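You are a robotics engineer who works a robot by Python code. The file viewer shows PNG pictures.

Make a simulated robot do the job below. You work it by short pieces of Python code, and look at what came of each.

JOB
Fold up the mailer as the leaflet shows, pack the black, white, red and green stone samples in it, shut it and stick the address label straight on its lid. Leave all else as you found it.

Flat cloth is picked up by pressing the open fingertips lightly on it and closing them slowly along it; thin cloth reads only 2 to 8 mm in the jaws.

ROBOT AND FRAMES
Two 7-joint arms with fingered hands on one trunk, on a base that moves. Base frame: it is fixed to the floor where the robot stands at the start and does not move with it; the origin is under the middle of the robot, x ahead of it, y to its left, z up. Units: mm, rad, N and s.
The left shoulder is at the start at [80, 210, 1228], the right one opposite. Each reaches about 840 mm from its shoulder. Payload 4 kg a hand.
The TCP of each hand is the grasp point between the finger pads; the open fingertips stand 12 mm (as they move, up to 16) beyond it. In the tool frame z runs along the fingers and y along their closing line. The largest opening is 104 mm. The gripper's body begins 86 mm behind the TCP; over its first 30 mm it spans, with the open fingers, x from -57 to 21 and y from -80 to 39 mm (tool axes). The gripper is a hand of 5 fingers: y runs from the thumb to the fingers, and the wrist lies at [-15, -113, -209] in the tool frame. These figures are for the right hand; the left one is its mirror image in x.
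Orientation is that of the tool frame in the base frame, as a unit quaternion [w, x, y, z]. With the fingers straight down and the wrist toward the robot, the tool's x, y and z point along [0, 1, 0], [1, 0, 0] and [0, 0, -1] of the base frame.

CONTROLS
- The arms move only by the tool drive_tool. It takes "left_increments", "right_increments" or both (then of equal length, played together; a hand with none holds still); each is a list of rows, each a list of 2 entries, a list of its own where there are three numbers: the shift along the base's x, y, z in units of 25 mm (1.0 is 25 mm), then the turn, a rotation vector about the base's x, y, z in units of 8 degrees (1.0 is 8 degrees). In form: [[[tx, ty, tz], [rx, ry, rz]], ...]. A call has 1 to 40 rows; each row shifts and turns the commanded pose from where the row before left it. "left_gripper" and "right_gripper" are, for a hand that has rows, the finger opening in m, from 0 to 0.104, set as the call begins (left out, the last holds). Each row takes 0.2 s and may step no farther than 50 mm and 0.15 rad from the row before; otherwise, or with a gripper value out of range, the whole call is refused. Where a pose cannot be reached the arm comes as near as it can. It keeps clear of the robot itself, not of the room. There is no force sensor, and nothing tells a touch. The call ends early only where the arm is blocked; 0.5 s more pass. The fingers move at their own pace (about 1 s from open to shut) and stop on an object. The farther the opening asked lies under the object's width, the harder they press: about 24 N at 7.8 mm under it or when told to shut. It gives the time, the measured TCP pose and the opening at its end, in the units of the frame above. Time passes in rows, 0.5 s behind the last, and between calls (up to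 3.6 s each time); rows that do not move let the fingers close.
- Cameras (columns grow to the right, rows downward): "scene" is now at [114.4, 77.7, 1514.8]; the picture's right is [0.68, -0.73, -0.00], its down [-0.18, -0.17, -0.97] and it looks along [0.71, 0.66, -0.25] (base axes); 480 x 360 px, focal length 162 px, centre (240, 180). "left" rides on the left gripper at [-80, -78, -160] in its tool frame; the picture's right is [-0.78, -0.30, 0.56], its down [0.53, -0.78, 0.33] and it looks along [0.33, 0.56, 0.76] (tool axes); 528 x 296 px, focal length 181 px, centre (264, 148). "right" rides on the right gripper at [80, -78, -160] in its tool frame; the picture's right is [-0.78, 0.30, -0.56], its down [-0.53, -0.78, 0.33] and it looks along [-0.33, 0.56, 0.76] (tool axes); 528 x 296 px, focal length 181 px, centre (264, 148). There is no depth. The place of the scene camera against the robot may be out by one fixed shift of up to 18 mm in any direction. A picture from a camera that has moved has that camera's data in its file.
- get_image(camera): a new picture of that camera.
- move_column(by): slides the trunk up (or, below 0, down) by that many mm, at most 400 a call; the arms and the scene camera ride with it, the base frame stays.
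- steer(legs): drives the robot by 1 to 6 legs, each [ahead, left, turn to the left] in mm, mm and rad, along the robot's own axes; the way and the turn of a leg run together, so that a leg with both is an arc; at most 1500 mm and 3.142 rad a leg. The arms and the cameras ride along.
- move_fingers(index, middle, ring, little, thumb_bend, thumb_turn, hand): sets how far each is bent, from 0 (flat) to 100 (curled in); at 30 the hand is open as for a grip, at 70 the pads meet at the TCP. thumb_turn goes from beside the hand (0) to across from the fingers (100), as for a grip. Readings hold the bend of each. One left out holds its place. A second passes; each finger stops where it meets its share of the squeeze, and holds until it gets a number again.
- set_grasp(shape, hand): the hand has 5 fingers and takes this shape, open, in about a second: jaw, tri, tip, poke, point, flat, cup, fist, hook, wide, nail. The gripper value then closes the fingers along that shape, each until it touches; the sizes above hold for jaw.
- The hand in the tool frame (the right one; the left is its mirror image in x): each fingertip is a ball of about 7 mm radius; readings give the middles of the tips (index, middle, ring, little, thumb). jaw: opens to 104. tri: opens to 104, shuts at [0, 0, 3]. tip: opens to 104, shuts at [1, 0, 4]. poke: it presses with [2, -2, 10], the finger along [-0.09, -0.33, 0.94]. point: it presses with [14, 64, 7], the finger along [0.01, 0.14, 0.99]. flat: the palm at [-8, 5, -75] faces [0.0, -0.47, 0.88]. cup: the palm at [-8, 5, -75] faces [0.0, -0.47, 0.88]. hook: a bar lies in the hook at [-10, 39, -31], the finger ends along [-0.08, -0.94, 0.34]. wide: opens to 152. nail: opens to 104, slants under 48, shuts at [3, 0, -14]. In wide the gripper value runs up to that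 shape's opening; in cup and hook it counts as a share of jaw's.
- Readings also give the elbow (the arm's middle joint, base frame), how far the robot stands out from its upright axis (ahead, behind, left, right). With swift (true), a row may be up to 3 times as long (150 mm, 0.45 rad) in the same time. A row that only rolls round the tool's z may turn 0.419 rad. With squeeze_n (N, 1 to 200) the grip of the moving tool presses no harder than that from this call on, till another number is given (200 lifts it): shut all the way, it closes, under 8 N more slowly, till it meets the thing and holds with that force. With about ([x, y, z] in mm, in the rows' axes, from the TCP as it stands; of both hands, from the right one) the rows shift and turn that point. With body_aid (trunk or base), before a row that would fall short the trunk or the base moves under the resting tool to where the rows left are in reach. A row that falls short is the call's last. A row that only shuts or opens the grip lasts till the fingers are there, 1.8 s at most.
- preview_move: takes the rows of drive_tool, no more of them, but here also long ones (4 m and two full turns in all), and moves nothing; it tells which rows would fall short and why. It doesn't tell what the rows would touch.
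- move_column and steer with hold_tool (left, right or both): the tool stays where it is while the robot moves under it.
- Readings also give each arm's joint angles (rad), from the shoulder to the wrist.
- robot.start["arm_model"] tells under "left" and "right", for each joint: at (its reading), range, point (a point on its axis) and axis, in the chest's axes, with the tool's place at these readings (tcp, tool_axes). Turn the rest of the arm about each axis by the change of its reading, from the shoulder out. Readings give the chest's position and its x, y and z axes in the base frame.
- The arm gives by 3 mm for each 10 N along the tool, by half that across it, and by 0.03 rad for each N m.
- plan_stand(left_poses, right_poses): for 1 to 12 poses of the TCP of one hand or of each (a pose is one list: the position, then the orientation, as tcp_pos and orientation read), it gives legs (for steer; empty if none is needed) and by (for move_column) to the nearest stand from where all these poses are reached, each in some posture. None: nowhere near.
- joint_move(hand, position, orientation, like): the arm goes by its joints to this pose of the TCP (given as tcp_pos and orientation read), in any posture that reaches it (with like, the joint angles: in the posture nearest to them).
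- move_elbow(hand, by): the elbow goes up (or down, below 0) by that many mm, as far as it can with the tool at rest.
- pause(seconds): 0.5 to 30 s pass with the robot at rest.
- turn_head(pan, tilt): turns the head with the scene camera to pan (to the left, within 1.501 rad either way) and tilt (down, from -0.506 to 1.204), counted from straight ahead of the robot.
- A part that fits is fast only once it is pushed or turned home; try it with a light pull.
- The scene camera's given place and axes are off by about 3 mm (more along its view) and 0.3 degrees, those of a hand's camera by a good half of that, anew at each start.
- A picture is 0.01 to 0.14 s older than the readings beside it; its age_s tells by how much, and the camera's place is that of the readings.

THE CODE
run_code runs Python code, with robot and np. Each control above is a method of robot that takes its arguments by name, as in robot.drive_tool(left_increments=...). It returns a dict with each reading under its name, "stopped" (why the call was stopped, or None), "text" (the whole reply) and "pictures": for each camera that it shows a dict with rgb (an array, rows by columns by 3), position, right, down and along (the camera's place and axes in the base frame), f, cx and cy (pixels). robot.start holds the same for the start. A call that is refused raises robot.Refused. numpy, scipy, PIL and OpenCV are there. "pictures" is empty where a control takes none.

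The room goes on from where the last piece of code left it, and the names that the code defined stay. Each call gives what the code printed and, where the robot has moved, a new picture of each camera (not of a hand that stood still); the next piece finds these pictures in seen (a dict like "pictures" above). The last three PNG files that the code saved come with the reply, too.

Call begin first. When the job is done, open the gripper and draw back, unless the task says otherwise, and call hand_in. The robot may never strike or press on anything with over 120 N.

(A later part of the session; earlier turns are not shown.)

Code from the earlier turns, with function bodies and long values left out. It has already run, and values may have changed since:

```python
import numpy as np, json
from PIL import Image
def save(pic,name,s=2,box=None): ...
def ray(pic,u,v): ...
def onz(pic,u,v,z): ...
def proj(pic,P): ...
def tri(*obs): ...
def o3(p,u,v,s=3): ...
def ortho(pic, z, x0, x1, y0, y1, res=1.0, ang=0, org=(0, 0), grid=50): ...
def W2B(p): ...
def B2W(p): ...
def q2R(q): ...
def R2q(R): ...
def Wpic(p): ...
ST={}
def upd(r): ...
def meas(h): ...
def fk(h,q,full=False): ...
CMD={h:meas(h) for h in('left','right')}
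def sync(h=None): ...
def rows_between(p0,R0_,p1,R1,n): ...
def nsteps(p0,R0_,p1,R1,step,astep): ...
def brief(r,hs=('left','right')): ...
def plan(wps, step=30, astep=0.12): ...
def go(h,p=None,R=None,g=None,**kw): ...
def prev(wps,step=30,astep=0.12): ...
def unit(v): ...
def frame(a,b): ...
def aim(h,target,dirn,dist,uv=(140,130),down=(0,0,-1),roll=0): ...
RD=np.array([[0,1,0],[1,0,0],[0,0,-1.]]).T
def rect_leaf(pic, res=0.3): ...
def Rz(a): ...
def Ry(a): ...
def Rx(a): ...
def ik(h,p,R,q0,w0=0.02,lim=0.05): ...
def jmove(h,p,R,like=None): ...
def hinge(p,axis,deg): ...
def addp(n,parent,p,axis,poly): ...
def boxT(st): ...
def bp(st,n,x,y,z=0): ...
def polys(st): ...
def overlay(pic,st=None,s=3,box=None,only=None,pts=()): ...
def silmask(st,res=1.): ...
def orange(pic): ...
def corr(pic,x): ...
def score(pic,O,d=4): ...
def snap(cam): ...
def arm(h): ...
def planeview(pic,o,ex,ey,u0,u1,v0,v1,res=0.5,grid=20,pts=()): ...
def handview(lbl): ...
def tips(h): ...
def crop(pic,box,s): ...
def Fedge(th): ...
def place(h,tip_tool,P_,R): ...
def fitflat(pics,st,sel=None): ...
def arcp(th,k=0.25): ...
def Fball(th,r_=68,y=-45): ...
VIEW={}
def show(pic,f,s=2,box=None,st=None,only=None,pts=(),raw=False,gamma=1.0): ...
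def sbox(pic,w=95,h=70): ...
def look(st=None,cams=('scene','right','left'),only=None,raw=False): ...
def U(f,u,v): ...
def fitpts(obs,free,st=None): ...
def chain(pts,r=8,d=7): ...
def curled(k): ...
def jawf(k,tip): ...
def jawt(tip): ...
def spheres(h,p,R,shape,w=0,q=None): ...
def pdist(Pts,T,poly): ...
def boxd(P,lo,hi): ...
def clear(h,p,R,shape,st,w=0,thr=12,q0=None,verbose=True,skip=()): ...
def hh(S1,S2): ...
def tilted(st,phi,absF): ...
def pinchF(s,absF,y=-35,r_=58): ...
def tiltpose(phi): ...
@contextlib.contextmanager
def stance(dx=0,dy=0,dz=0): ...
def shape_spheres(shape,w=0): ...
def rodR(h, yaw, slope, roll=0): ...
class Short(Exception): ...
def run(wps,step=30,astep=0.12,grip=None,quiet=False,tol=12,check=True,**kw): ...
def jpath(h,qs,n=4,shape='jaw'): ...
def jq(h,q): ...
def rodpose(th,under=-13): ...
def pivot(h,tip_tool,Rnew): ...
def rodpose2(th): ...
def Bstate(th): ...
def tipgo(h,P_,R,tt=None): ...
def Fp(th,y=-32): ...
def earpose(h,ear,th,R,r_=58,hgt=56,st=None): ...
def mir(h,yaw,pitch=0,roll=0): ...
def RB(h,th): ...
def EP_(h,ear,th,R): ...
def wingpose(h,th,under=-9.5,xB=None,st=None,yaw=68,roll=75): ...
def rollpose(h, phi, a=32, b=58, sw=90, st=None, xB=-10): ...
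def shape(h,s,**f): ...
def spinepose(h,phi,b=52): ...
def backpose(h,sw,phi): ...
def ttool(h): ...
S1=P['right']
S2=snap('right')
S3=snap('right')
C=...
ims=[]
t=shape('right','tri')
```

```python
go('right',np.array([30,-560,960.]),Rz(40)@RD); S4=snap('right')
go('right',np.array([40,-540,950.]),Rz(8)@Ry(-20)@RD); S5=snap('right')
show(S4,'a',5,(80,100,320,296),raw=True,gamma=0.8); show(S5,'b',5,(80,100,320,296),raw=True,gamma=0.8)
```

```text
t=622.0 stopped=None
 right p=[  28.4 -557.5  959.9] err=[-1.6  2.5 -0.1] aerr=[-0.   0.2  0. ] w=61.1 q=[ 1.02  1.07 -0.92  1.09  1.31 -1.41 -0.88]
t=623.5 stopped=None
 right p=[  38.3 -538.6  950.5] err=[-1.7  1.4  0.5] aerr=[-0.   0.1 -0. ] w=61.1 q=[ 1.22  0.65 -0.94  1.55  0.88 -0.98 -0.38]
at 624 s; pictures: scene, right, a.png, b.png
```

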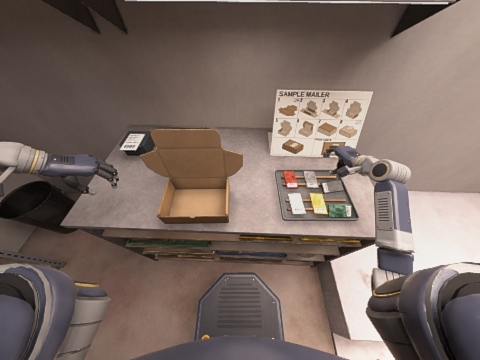

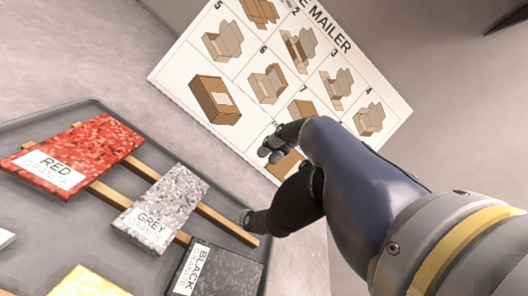

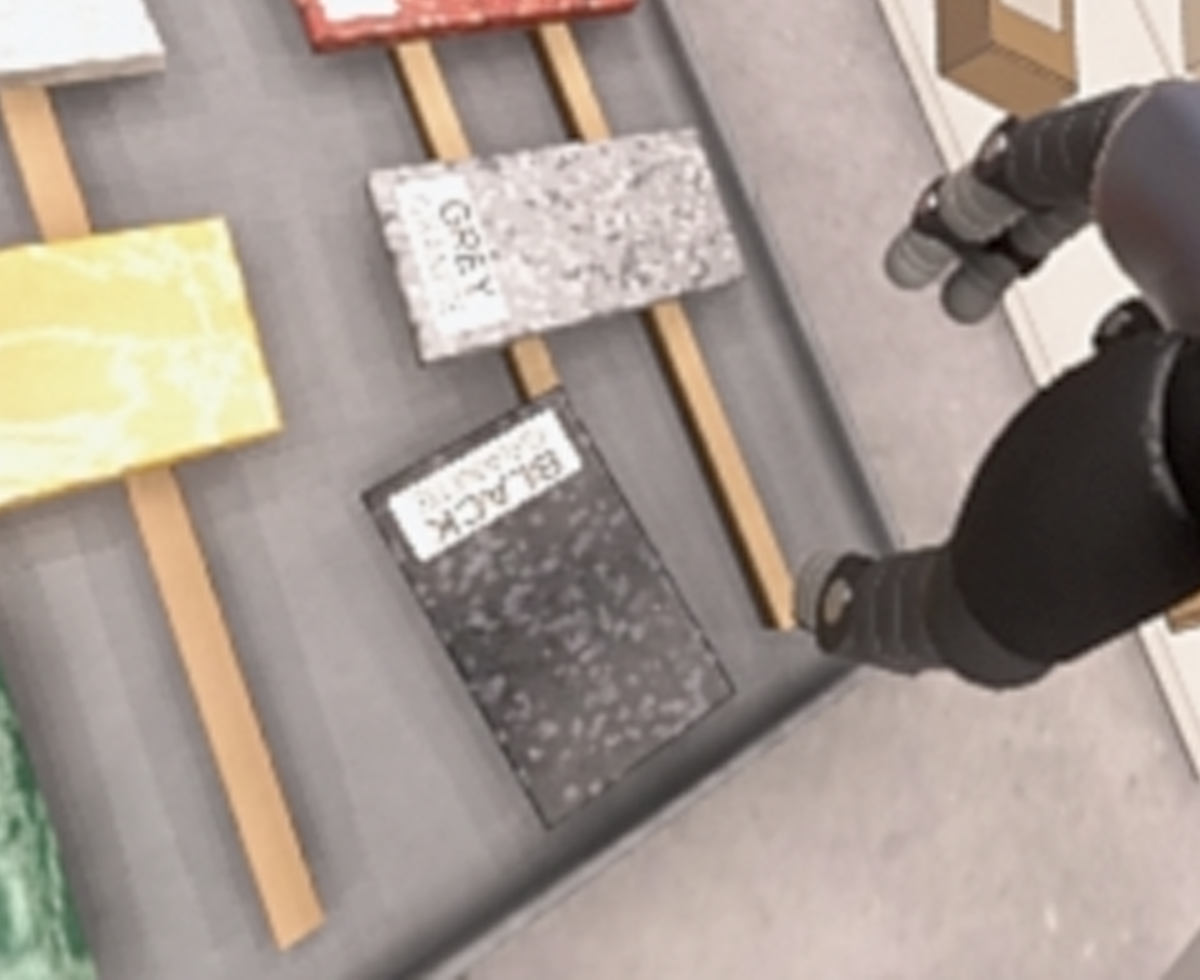

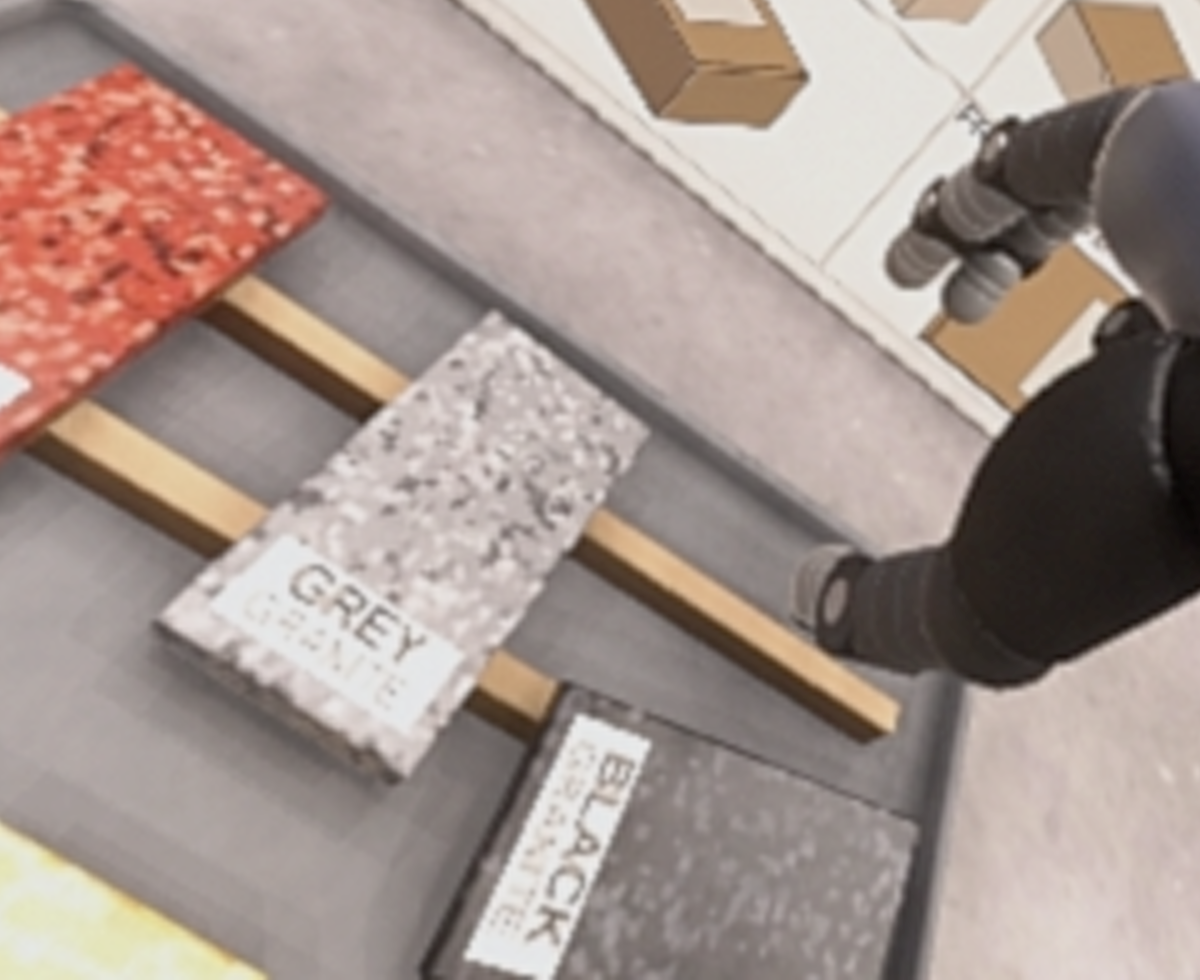

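```python
VIEW['d']=(S2,(30,80,290,296),5); VIEW['e']=(S3,(120,70,300,270),5)
C={'k1':[('d',782,645),('a',364,496),('e',648,530)],'k2':[('d',950,681),('a',562,386),('b',572,686)],'k3':[('d',853,1073),('a',736,691),('b',918,822)],'k4':[('d',637,1040),('a',549,828)],
'bat4':[('a',783,626),('b',897,722),('d',937,1069)],'bat2':[('a',303,935),('d',451,932)],'gr':[('a',424,360),('b',408,772)],'gr2':[('a',746,277),('b',651,433)],'r3':[('b',328,198),('e',668,156)],'r2':[('b',130,63),('e',602,55)]}
K={}
for k,v in C.items():
    p,r=tri(*[U(*o) for o in v]); K[k]=p; print(k,np.round(p,1),[x.tolist() for x in r])
```

```text
k1 [ -56.7 -526.8  868.9] [[0.1, 0.6], [-0.7, -0.4], [0.0, 0.0]]
k2 [ -12.5 -520.4  885.7] [[0.7, 0.8], [-1.3, 0.0], [-0.0, -0.0]]
k3 [  -0.2 -606.6  888.5] [[-0.5, 0.6], [-0.3, -0.5], [0.2, -0.4]]
k4 [ -46.8 -611.1  882. ] [[0.1, 0.2], [-0.2, -0.0]]
bat4 [  24.4 -602.8  876.5] [[1.0, -0.7], [0.1, 0.2], [-1.1, -0.4]]
bat2 [ -90.8 -602.9  876.9] [[-0.4, -0.0], [0.1, 0.3]]
gr [ -36.6 -503.1  880.7] [[0.2, -0.2], [-0.1, 0.3]]
gr2 [  51.8 -508.2  880.5] [[0.1, -0.1], [-0.0, 0.1]]
r3 [  67.3 -408.4  864.6] [[0.1, 0.2], [-0.0, -0.1]]
r2 [  60.3 -360.   873.3] [[-0.0, -0.2], [-0.0, 0.1]]
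at 624 s; pictures: none, as the robot has not moved
```

```python
VIEW['f']=(S1,(90,155,270,296),6)
def fitslab(obs,x0,L=90,Wd=50,flat=False):
    # obs: list of ((a,b),view,u,v), a along the length (+-1), b across (+-1); x0: x,y,z,yaw,pitch,roll
    def T(x): return Rz(x[3])@Ry(x[4])@Rx(x[5])
    def f(x):
        r=[]
        for (a,b),vw,u,v in obs:
            pic,uu,vv=U(vw,u,v); r+=list(proj(pic,x[:3]+T(x)@[a*L/2,b*Wd/2,0])-[uu,vv])
        return np.r_[r,(10 if flat else 0.001)*(x[4:]-x0[4:])]
    x0=np.array(x0,float); s=least_squares(f,x0,loss='soft_l1'); print(np.round(s.x,1),'rms',round(float(np.sqrt(np.mean(s.fun**2))),2))
    return s.x[:3],T(s.x)
# black: long axis = +y (yaw 90): a=+1 left end; b=+1 is toward -x (low edge)
ob=[((1,1),*o) for o in C['k1']]+[((1,-1),*o) for o in C['k2']]+[((-1,-1),*o) for o in C['k3']]+[((-1,1),*o) for o in C['k4']]
KB=fitslab(ob,[-25,-568,875,98,0,-25])
ob=[((1,1),'d',402,420),((1,1),'e',363,713),((1,-1),'d',588,478),((1,-1),'e',511,606),((-1,-1),'d',298,897),((-1,-1),'e',686,838),((-1,1),'d',57,803),((-1,1),'e',550,957)]
KG=fitslab(ob,[-142,-558,874,90,0,-27])
ob=[((-1,1),'d',763,45),((-1,1),'e',70,260),((-1,1),'f',247,85),((1,1),'d',999,199),((1,1),'e',355,148),((1,1),'f',609,241),((1,-1),'d',944,305),((1,-1),'e',453,269),((1,-1),'f',508,440),((-1,-1),'d',675,152),((-1,-1),'e',197,411),((-1,-1),'f',90,293)]
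KW=fitslab(ob,[-110,-390,879,0,0,0],flat=True)
ob=[((-1,1),'d',1067,250),((-1,1),'e',432,124),((-1,1),'f',704,293),((1,1),'b',130,63),((1,1),'e',602,55),((1,-1),'b',328,198),((1,-1),'e',668,156),((1,-1),'f',923,586),((-1,-1),'d',1020,350),((-1,-1),'e',517,232),((-1,-1),'f',624,481)]
KR=fitslab(ob,[10,-388,879,0,0,0],flat=True)
for n,Kk in dict(k=KB,g=KG).items(): print(n,[np.round(Kk[0]+Kk[1]@[a*45,b*25,0],1).tolist() for a,b in [(1,1),(1,-1),(-1,-1),(-1,1)]])
show(S5,'a',12,(100,195,200,265),raw=True,gamma=0.7,pts=[K['gr']-[0,0,d] for d in (0,5,10)]+[np.array([-36.6,-453.2,880.5-d]) for d in (0,5,10)])
```

```text
[ -27.5 -567.4  874.3   98.8   -1.4  -25.9] rms 0.86
[-142.3 -557.5  873.7   90.3   -0.7  -26.1] rms 0.5
[-110.9 -391.3  879.7    1.7   -0.    -0. ] rms 0.51
[   9.8 -388.9  879.     0.9   -0.    -0. ] rms 0.72
k [[-56.7, -526.2, 864.5], [-12.2, -519.8, 886.3], [1.6, -608.7, 884.2], [-42.9, -615.1, 862.4]]
g [[-165.0, -512.5, 863.2], [-120.1, -512.5, 885.2], [-119.6, -602.5, 884.1], [-164.5, -602.5, 862.1]]
at 624 s; pictures: a.png
```

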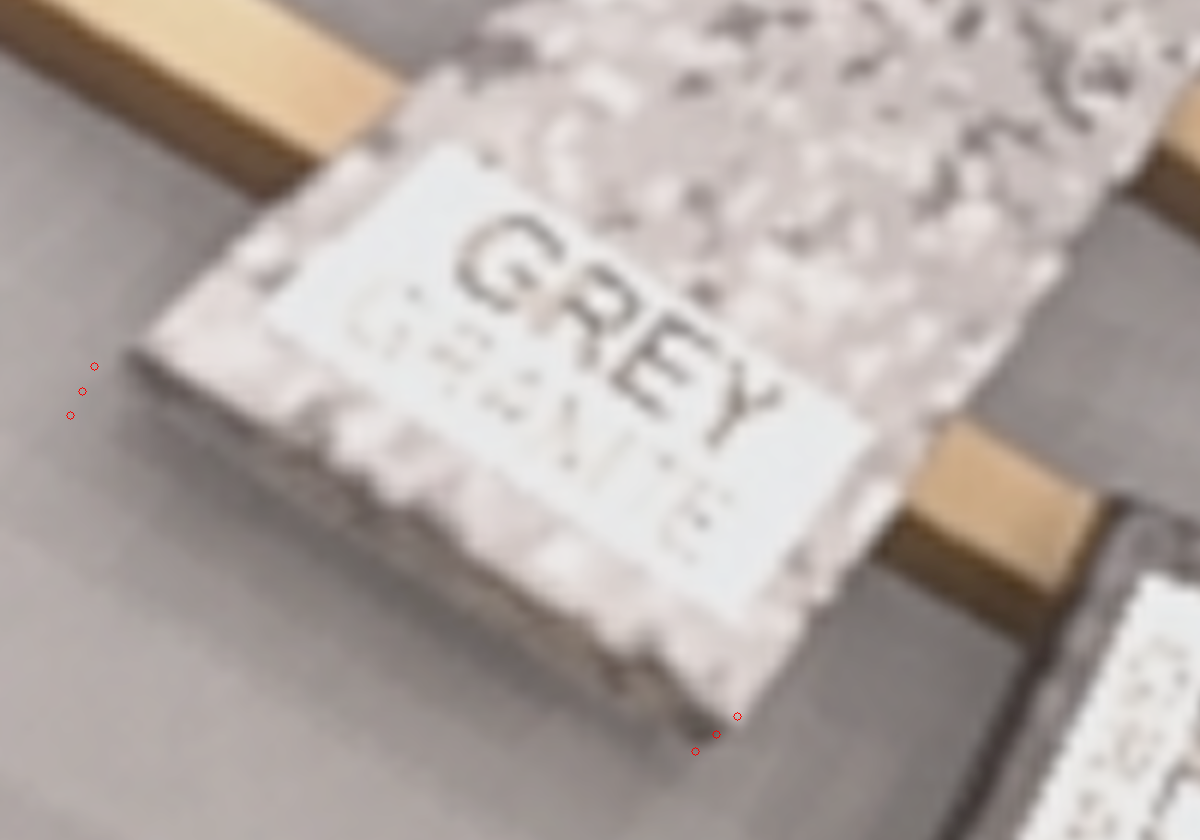

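```python
def slabpts(Kk,t=0): return [Kk[0]+Kk[1]@[a*45,b*25,-t] for a,b in [(1,1),(1,-1),(-1,-1),(-1,1)]]
Rk=Rz(8.8)@Ry(-21)@RD; pk=np.array([-27.9,-567.5,875.7])
go('right',pk+[0,0,60],Rk,g=62)
go('right',pk+[0,0,20],Rk,step=12); 
e=meas('right')[0]-CMD['right'][0]; print(e)
go('right',pk-e+[0,0,4],Rk,step=5)
print(tips('right')[[0,1,4]])
pic=snap('right'); show(pic,'a',6,(180,100,360,280),raw=True,gamma=0.7,pts=slabpts(KB)+list(tips('right')[[0,1,4]]))
```

```text
t=624.6 stopped=None
 right p=[ -30.1 -567.9  935.8] err=[-2.2 -0.4  0.1] aerr=[-0.2  0.1 -0.1] w=63.4 q=[ 1.49  0.49 -0.96  1.67  0.98 -1.08 -0.63]
t=625.7 stopped=None
 right p=[ -29.9 -565.   896.7] err=[-2.   2.5  1. ] aerr=[-0.3  0.2 -0.1] w=63.4 q=[ 1.52  0.43 -1.    1.59  0.99 -1.   -0.74]
[-2.036  2.478  1.   ]
t=627.0 stopped=None
 right p=[ -27.9 -569.2  882. ] err=[-2.   0.8  3.3] aerr=[-0.3  0.3 -0.3] w=62.8 q=[ 1.5   0.42 -1.    1.54  1.   -0.97 -0.78]
[[   7.543 -554.753  892.229]
 [  10.565 -572.605  891.699]
 [ -61.863 -574.596  866.138]]
at 627 s; pictures: scene, right, a.png
```

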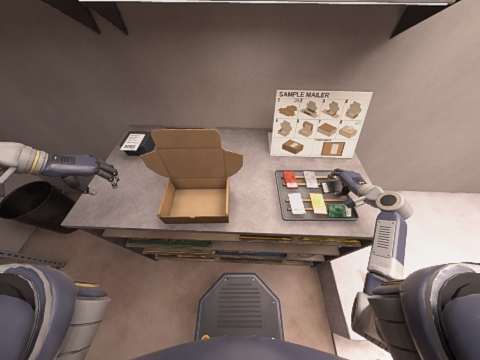

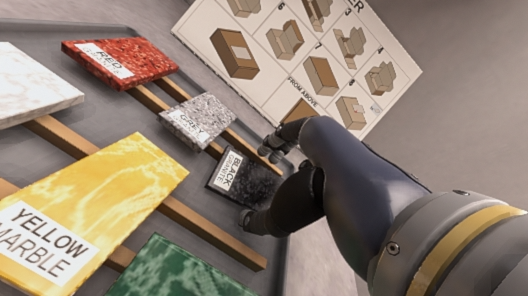

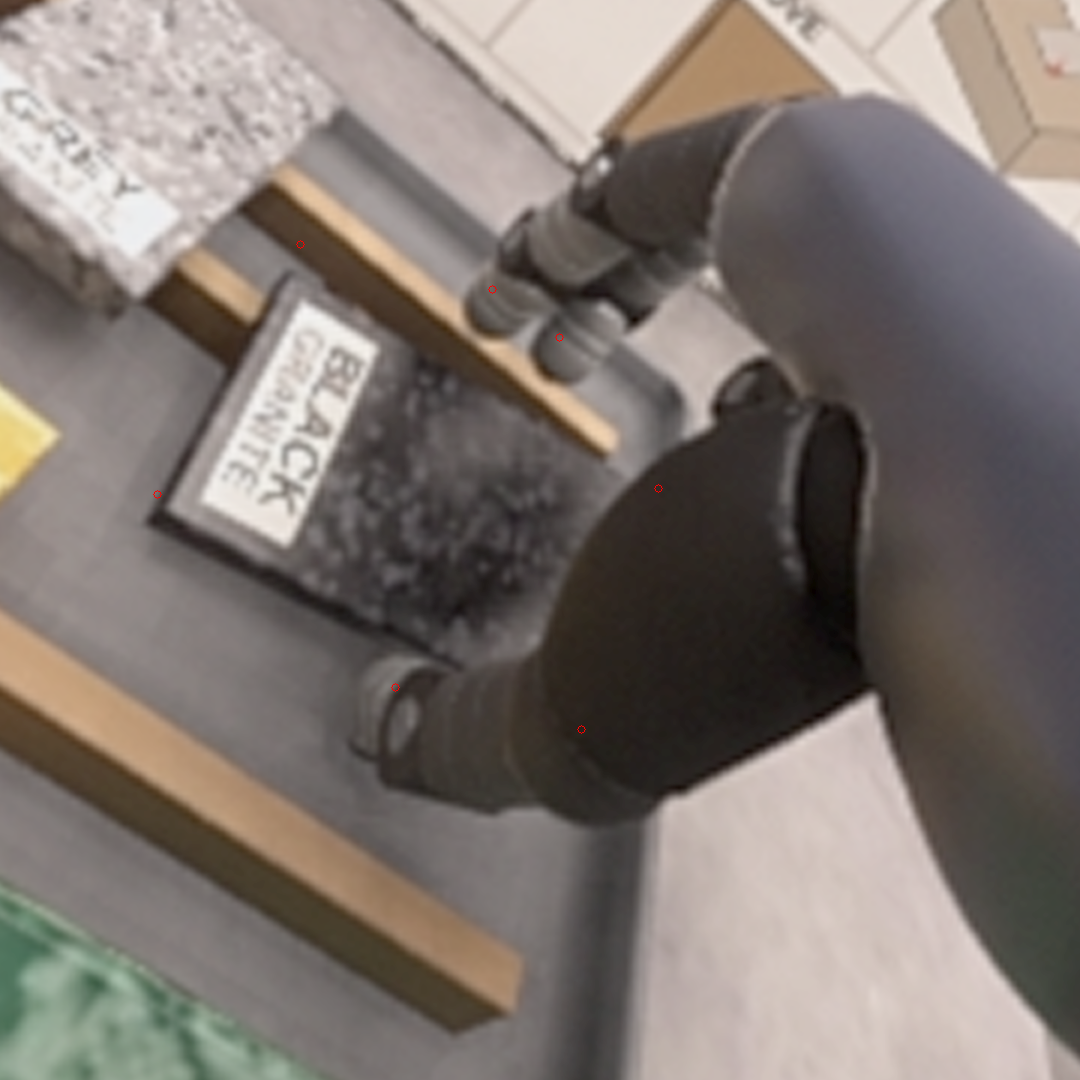

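```python
upd(robot.pause(seconds=0.5)); print(meas('right')[0]-CMD['right'][0], tips('right')[4])
pic=snap('right'); show(pic,'a',6,(180,100,360,280),raw=True,gamma=0.7,pts=slabpts(KB)+list(tips('right')[[0,1,4]]))
for i in range(4):
    go('right',CMD['right'][0]+[0,0,-2.5],Rk,step=3,quiet=True); upd(robot.pause(seconds=0.5)); print(meas('right')[0]-CMD['right'][0], tips('right')[4],ttool('right')[4])
pic=snap('right'); show(pic,'b',6,(180,100,360,280),raw=True,gamma=0.7,pts=slabpts(KB)+list(tips('right')[[0,1,4]]))
```

```text
[-1.224  0.962  4.   ] [ -60.775 -573.785  867.767]
[-1.118  1.348  6.6  ] [ -60.995 -573.933  866.329] [ -0.  -38.    3.5]
[-3.258  1.104  7.3  ] [ -63.123 -574.061  864.468] [  0.  -38.    3.5]
[-1.715  0.682 10.   ] [ -61.476 -574.469  864.387] [  0.  -38.    3.8]
[-2.127  1.831 13.3  ] [ -62.023 -572.855  865.612] [  0.5 -37.9   3.5]
at 632 s; pictures: scene, a.png, b.png
```

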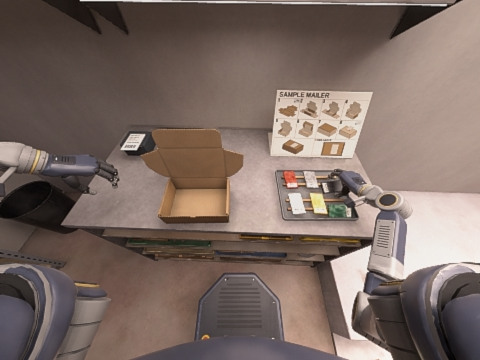

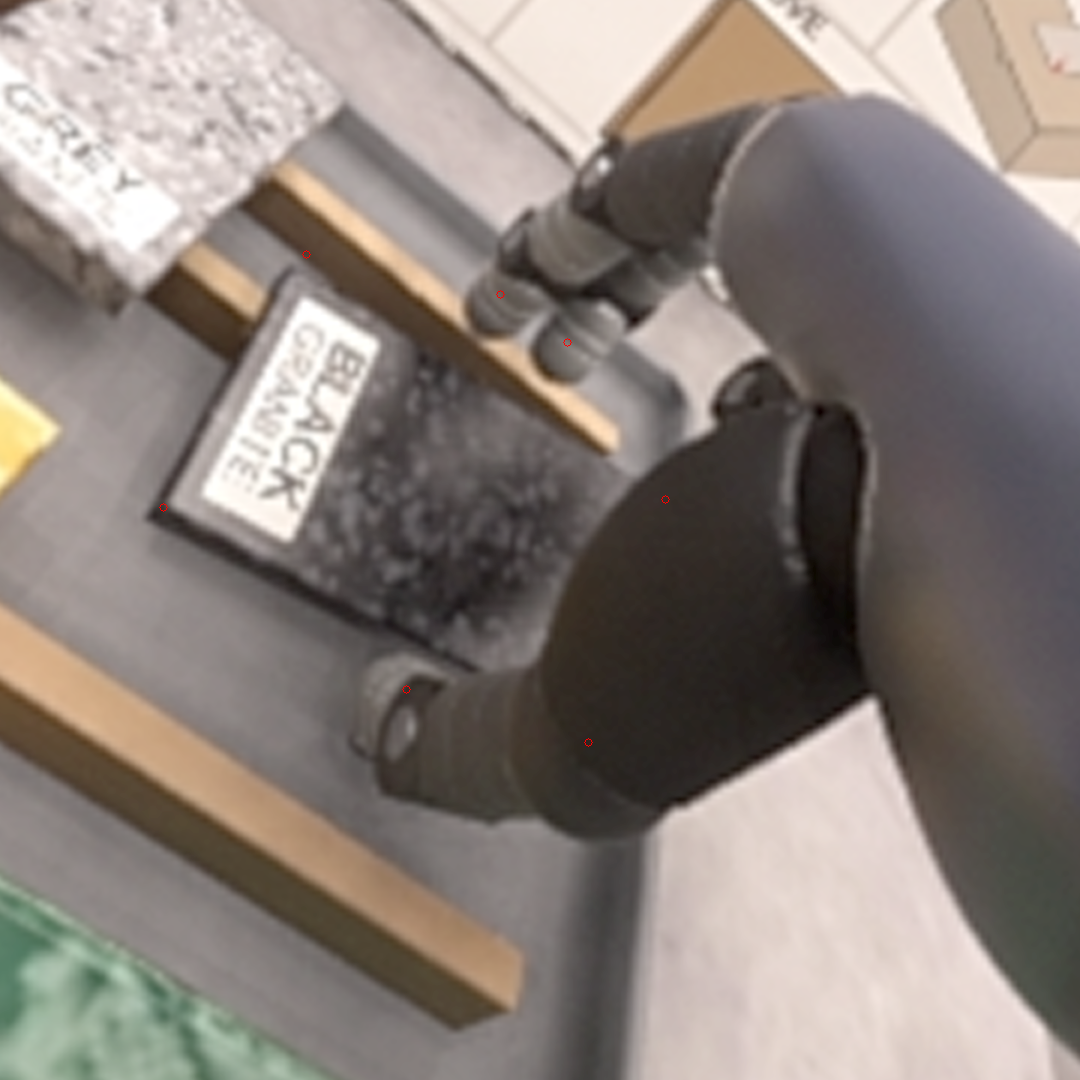

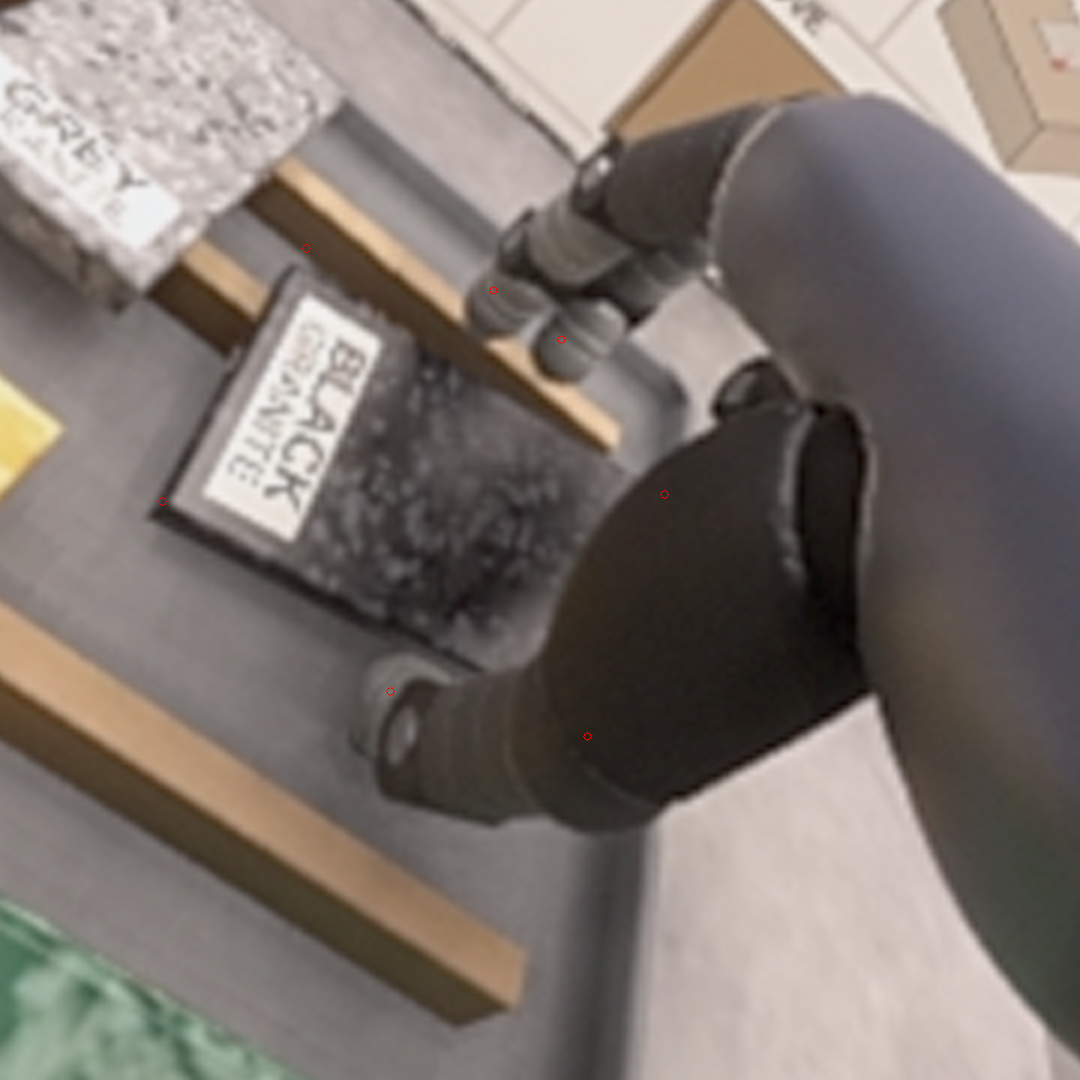

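```python
S6=pic; VIEW['g']=(S6,(180,100,360,280),6); VIEW['h']=(S4,(80,100,320,296),5); VIEW['i']=(S5,(80,100,320,296),5)
go('right',CMD['right'][0]+[0,0,16],Rk,step=8); go('right',CMD['right'][0]+[0,0,55],Rk); upd(robot.pause(seconds=0.5))
print(meas('right')[0]-CMD['right'][0])
p,r=tri(U('g',519,1005),U('h',281,950),U('d',432,925)); print('bat2 top front',p,r)
p2,r=tri(U('g',525,962),U('h',325,918),U('d',470,938)); print('bat2 top back',p2,r)
def vert(P0,vw,u,v):
    pic,uu,vv=U(vw,u,v); zs=np.arange(840,890,0.1); d=np.linalg.norm(proj(pic,np.c_[np.full_like(zs,P0[0]),np.full_like(zs,P0[1]),zs])-[uu,vv],axis=1); return round(zs[d.argmin()],1),round(d.min(),1)
print('floor',vert(p,'g',462,1024))
p3,r=tri(U('g',611,449),U('h',779,629),U('i',888,733),U('d',922,1068)); print('bat4',p3,r,vert(p3,'i',865,743))
p4,r=tri(U('g',140,292),U('h',424,360),U('i',408,772)); print('grey',p4,r,vert(p4,'g',115,311))
print(tri(U('g',170,500),U('h',366,496),U('d',782,645)),tri(U('g',297,266),U('h',562,386),U('d',950,681),U('i',572,686)))
S7=snap('right'); show(S7,'a',4,(100,80,370,296),raw=True,gamma=0.8,pts=slabpts(KB)+slabpts(KG))
```

```text
t=632.6 stopped=None
 right p=[ -27.4 -569.9  884.7] err=[-1.6  0.1  0. ] aerr=[-0.3  0.4 -0.2] w=69.6 q=[ 1.5   0.43 -0.99  1.55  1.   -0.98 -0.77]
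t=633.6 stopped=None
 right p=[ -26.6 -570.7  940.8] err=[-0.8 -0.7  1.1] aerr=[-0.3  0.2 -0.1] w=61.7 q=[ 1.48  0.52 -0.97  1.66  0.99 -1.07 -0.6 ]
[-0.559 -0.775  0.6  ]
bat2 top front [ -94.887 -604.236  870.317] [array([-0.2, -0.8]), array([-0.7, -0.3]), array([-0.7,  1. ])]
bat2 top back [ -87.318 -604.924  867.87 ] [array([-0.8, -1.9]), array([-0.5,  0.5]), array([-1.2,  0.8])]
floor (np.float64(857.5), np.float64(0.5))
bat4 [  25.216 -604.954  868.29 ] [array([ 0.2, -0.2]), array([ 0.3, -0.1]), array([-0.5,  0.1]), array([-0.5,  0.3])] (np.float64(859.1), np.float64(0.0))
grey [ -35.873 -503.024  877.182] [array([ 0.1, -0.4]), array([0.4, 0.3]), array([-0.9,  0.5])] (np.float64(869.9), np.float64(1.2))
(array([ -56.136, -526.644,  865.351]), [array([-0.1, -0.3]), array([-0.8, -0.4]), array([-0. ,  0.9])]) (array([ -11.454, -520.418,  882.184]), [array([ 0.2, -0.6]), array([-1.2,  0.3]), array([0.5, 1.2]), array([-0.9,  0.1])])
at 634 s; pictures: scene, right, a.png
```

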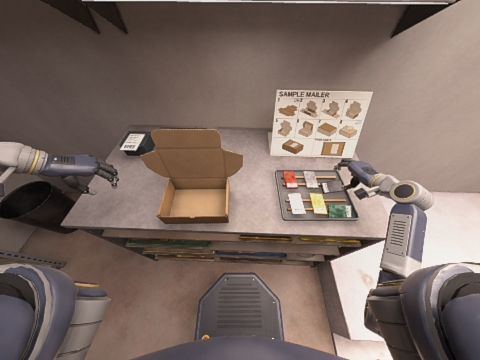

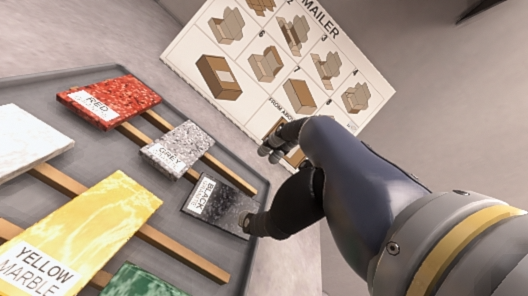

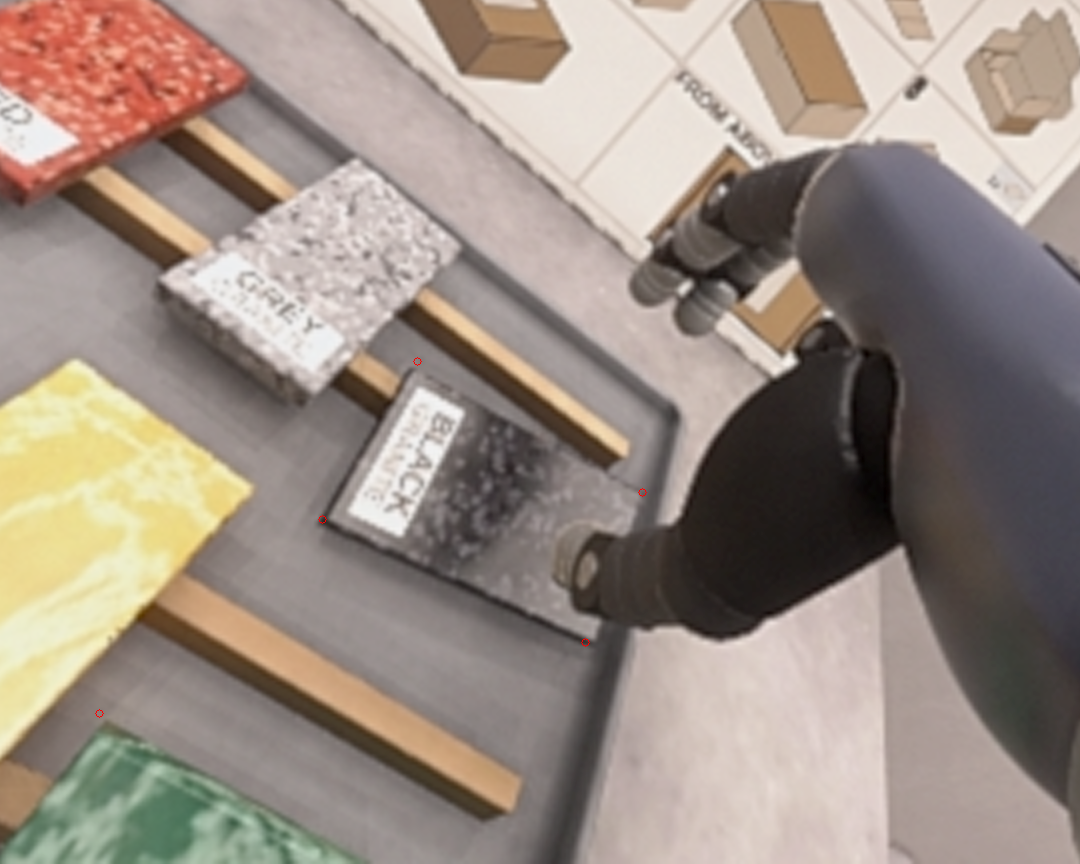

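```python
VIEW['j']=(S7,(100,80,370,296),4)
def ony(vw,u,v,y):
    o,d=ray(*U(vw,u,v)); return np.round(o+d*(y-o[1])/d[1],1)
for vw,u,v in [('j',632,630),('j',600,770),('j',672,450),('g',655,830),('g',636,1060),('i',945,900)]: print(vw,ony(vw,u,v,-628.5))
ob=[((1,1),*o) for o in [('d',782,645),('h',366,496),('e',648,530),('g',170,500),('j',328,517)]]+[((1,-1),*o) for o in [('d',950,681),('h',562,386),('i',572,686),('g',297,266),('j',416,370)]]+[((-1,-1),*o) for o in [('d',853,1073),('h',736,691),('i',918,822),('j',640,497)]]+[((-1,1),*o) for o in [('d',637,1040),('h',549,828),('j',588,636)]]
KB=fitslab(ob,[-25,-568,875,98,0,-25])
ob=[((1,1),'d',402,420),((1,1),'e',363,713),((1,-1),'d',588,478),((1,-1),'e',511,606),((1,-1),'j',106,727),((-1,-1),'d',298,897),((-1,-1),'e',686,838),((-1,1),'d',57,803),((-1,1),'e',550,957)]
KG=fitslab(ob,[-142,-558,874,90,0,-27])
for n,Kk in dict(k=KB,g=KG).items(): print(n,np.round(slabpts(Kk),1).tolist())
print('yellow',tri(U('j',255,489),U('h',283,431),U('d',795,553),U('e',607,495)), tri(U('j',77,361),U('h',222,217),U('d',887,411),U('e',524,371)))
print('bat3',ony('j',400,378,-518),ony('j',385,398,-518))
print(np.round(onz(*U('h',543,337),869),1),np.round(onz(*U('h',510,347),869),1),np.round(onz(*U('h',430,40),869),1),np.round(onz(*U('h',395,44),869),1))
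print('bat1',np.round(onz(*U('d',551,437),869),1),np.round(onz(*U('d',585,452),869),1))
```

```text
j [ -32.5 -628.5  866. ]
j [ -74.8 -628.5  866.8]
j [  50.7 -628.5  863.5]
g [ -55.7 -628.5  867.8]
g [ -91.7 -628.5  868.1]
i [  -5.2 -628.5  873.5]
[ -26.6 -568.   872.7   98.2   -0.7  -19.9] rms 0.95
[-142.3 -558.   872.8   90.3   -1.5  -25.8] rms 0.85
k [[-56.3, -526.7, 864.8], [-9.8, -520.2, 881.7], [3.0, -609.3, 880.7], [-43.5, -615.8, 863.7]]
g [[-165.1, -512.9, 863.0], [-120.1, -513.2, 884.8], [-119.6, -603.1, 882.5], [-164.6, -602.8, 860.7]]
yellow (array([ -67.367, -506.899,  878.631]), [array([-0.5, -0.4]), array([-0.9, -1.3]), array([-0.6,  1.3]), array([0.2, 0.1])]) (array([ -63.986, -456.269,  876.929]), [array([-1.4, -0.7]), array([ 0. , -0.5]), array([-0.4,  0.6]), array([0.3, 0.3])])
bat3 [ -32.7 -518.   900.3] [ -41.8 -518.   901.5]
[  -5.9 -504.8  869. ] [ -14.7 -504.6  869. ] [  -4.9 -414.2  869. ] [ -13.9 -414.3  869. ]
bat1 [-134.9 -502.8  869. ] [-126.3 -502.6  869. ]
at 634 s; pictures: none, as the robot has not moved
```

```python
go('right',CMD['right'][0]+[0,0,0.3],CMD['right'][1],g=64); upd(robot.pause(seconds=0.8))
print(ST['right_bend'],ttool('right'))
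for l in (55,60,65):
    upd(robot.move_fingers(hand='right',little=l)); upd(robot.pause(seconds=1.0)); print(l,ST['right_bend'],ttool('right')[3])
upd(robot.move_fingers(hand='right',ring=60)); upd(robot.pause(seconds=1.0)); print(ST['right_bend'],ttool('right'))
print(tri(U('d',637,1040),U('h',549,828),U('j',588,636)),tri(U('d',637,1040),U('j',588,636)),tri(U('d',853,1073),U('h',736,691),U('i',918,822),U('j',640,497)))
```

```text
t=634.5 stopped=None
 right p=[ -26.6 -569.9  938.4] err=[-0.7  0.1 -1.6] aerr=[-0.3  0.2 -0.1] w=62.1 q=[ 1.48  0.52 -0.97  1.65  1.   -1.07 -0.61]
[46.0, 46.0, 95.0, 96.0, 47.0, 99.0] [[  9.   38.4   3.5]
 [ -8.8  38.9   4.9]
 [-25.2  -6.8 -54.3]
 [-36.7  -7.7 -61.9]
 [ -0.1 -39.9   3.7]]
55 [46.0, 46.0, 95.0, 83.0, 47.0, 99.0] [-39.   -0.4 -41.8]
60 [46.0, 46.0, 95.0, 76.0, 47.0, 99.0] [-40.    2.6 -27.8]
65 [46.0, 46.0, 95.0, 73.0, 47.0, 99.0] [-39.6   6.5 -19.8]
[46.0, 46.0, 80.0, 65.0, 51.0, 100.0] [[  9.   38.4   3.5]
 [ -8.8  38.9   4.9]
 [-27.8   2.9 -28.3]
 [-41.9  16.6 -12.3]
 [  0.1 -40.4   3.7]]
(array([ -43.958, -613.838,  867.216]), [array([-0.3,  0.4]), array([-0. , -1.4]), array([0.6, 0.6])]) (array([ -43.558, -613.333,  866.666]), [array([ 0.3, -0.2]), array([0.1, 0.2])]) (array([   1.138, -608.172,  884.16 ]), [array([-1.2,  1.5]), array([-0.3, -0. ]), array([-0.8, -0.1]), array([ 0.3, -1.2])])
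at 644 s; pictures: scene
```

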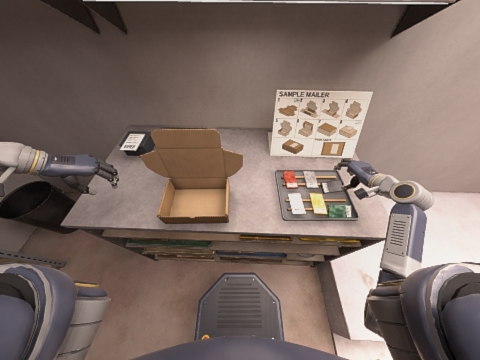

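```python
upd(robot.move_fingers(hand='right',ring=95,little=66)); upd(robot.pause(seconds=2.0)); print(ST['right_bend'],ttool('right'))
Rk=Rz(8.3)@Rx(6)@RD; pk=np.array([-25.1,-561.8,876.6])
go('right',pk+[0,0,45],Rk,squeeze_n=25)
go('right',pk+[0,0,18],Rk,step=10); upd(robot.pause(seconds=0.5))
def avgerr(h,n=1):
    return meas(h)[0]-CMD[h][0]
print(avgerr('right'),tips('right'))
pic=snap('right'); show(pic,'a',6,(180,100,360,280),raw=True,gamma=0.7,pts=list(tips('right')[[0,1,3,4]]))
```

```text
[46.0, 46.0, 95.0, 66.0, 47.0, 100.0] [[  9.   38.4   3.5]
 [ -8.8  38.9   4.9]
 [-25.5 -14.5 -54.4]
 [-42.9  14.9 -12.5]
 [  0.1 -40.4   3.7]]
t=648.8 stopped=None
 right p=[ -26.1 -560.8  922.3] err=[-1.   1.   0.7] aerr=[ 0.1  0.3 -0.1] w=63.7 q=[ 1.26  0.78 -0.96  1.47  0.96 -1.32 -0.3 ]
t=649.7 stopped=None
 right p=[ -26.9 -560.1  893.6] err=[-1.8  1.7 -1. ] aerr=[ 0.1  0.2 -0.3] w=63.7 q=[ 1.28  0.74 -1.    1.44  0.94 -1.26 -0.35]
[-1.718  1.731 -0.7  ] [[   9.904 -545.498  891.268]
 [  12.833 -562.811  887.991]
 [ -36.71  -592.879  945.335]
 [  -5.922 -601.547  901.749]
 [ -66.903 -565.206  890.341]]
at 650 s; pictures: scene, right, a.png
```

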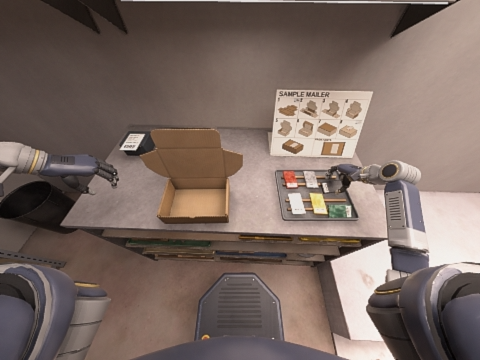

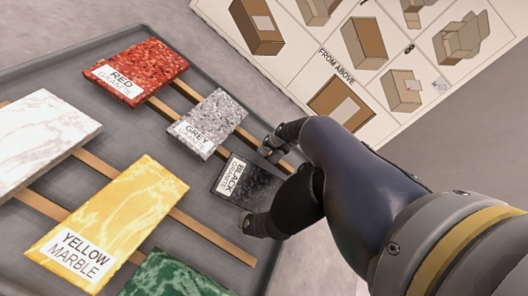

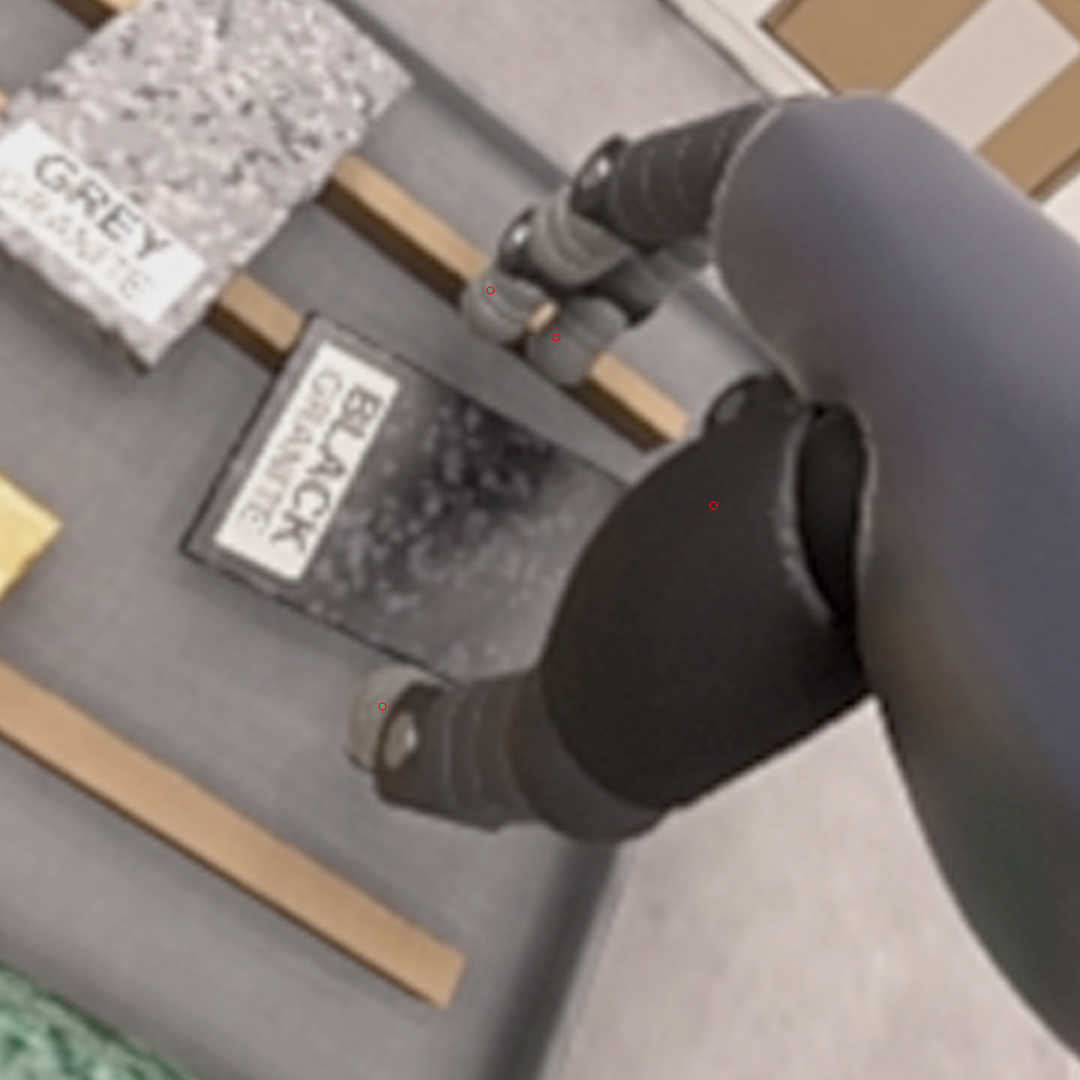

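```python
KBl=(np.array([-24.2,-567.7,877.]),Rz(98.3))
go('right',pk+[2.0,-1,5],Rk,step=4); upd(robot.pause(seconds=0.5)); print(avgerr('right'),tips('right')[3],ST['right_bend'])
pic=snap('right'); show(pic,'a',6,(180,100,360,280),raw=True,gamma=0.7,pts=slabpts(KBl))
go('right',pk+[2.0,-1,0],Rk,step=2); upd(robot.pause(seconds=0.5)); print(avgerr('right'),tips('right'),ST['right_bend'])
pic=snap('right'); show(pic,'b',6,(180,100,360,280),raw=True,gamma=0.7,pts=slabpts(KBl))
```

```text
t=651.4 stopped=None
 right p=[ -24.7 -560.6  882.3] err=[-1.6  2.2  0.7] aerr=[-0.   0.1 -0.3] w=63.7 q=[ 1.27  0.72 -1.    1.41  0.94 -1.23 -0.37]
[-1.956  2.352  0.4  ] [  -5.615 -601.786  890.866] [46.0, 46.0, 95.0, 67.0, 47.0, 100.0]
t=653.2 stopped=None
 right p=[ -24.2 -560.6  878.6] err=[-1.1  2.2  2. ] aerr=[-0.2 -0.1 -0.1] w=63.7 q=[ 1.27  0.71 -1.    1.4   0.93 -1.22 -0.38]
[-1.159 -0.043  3.4  ] [[  12.449 -548.199  877.581]
 [  15.446 -565.524  874.435]
 [ -34.497 -595.358  931.554]
 [  -3.498 -602.306  887.162]
 [ -64.301 -568.098  876.142]] [46.0, 46.0, 95.0, 66.0, 47.0, 100.0]
at 654 s; pictures: scene, right, a.png, b.png
```

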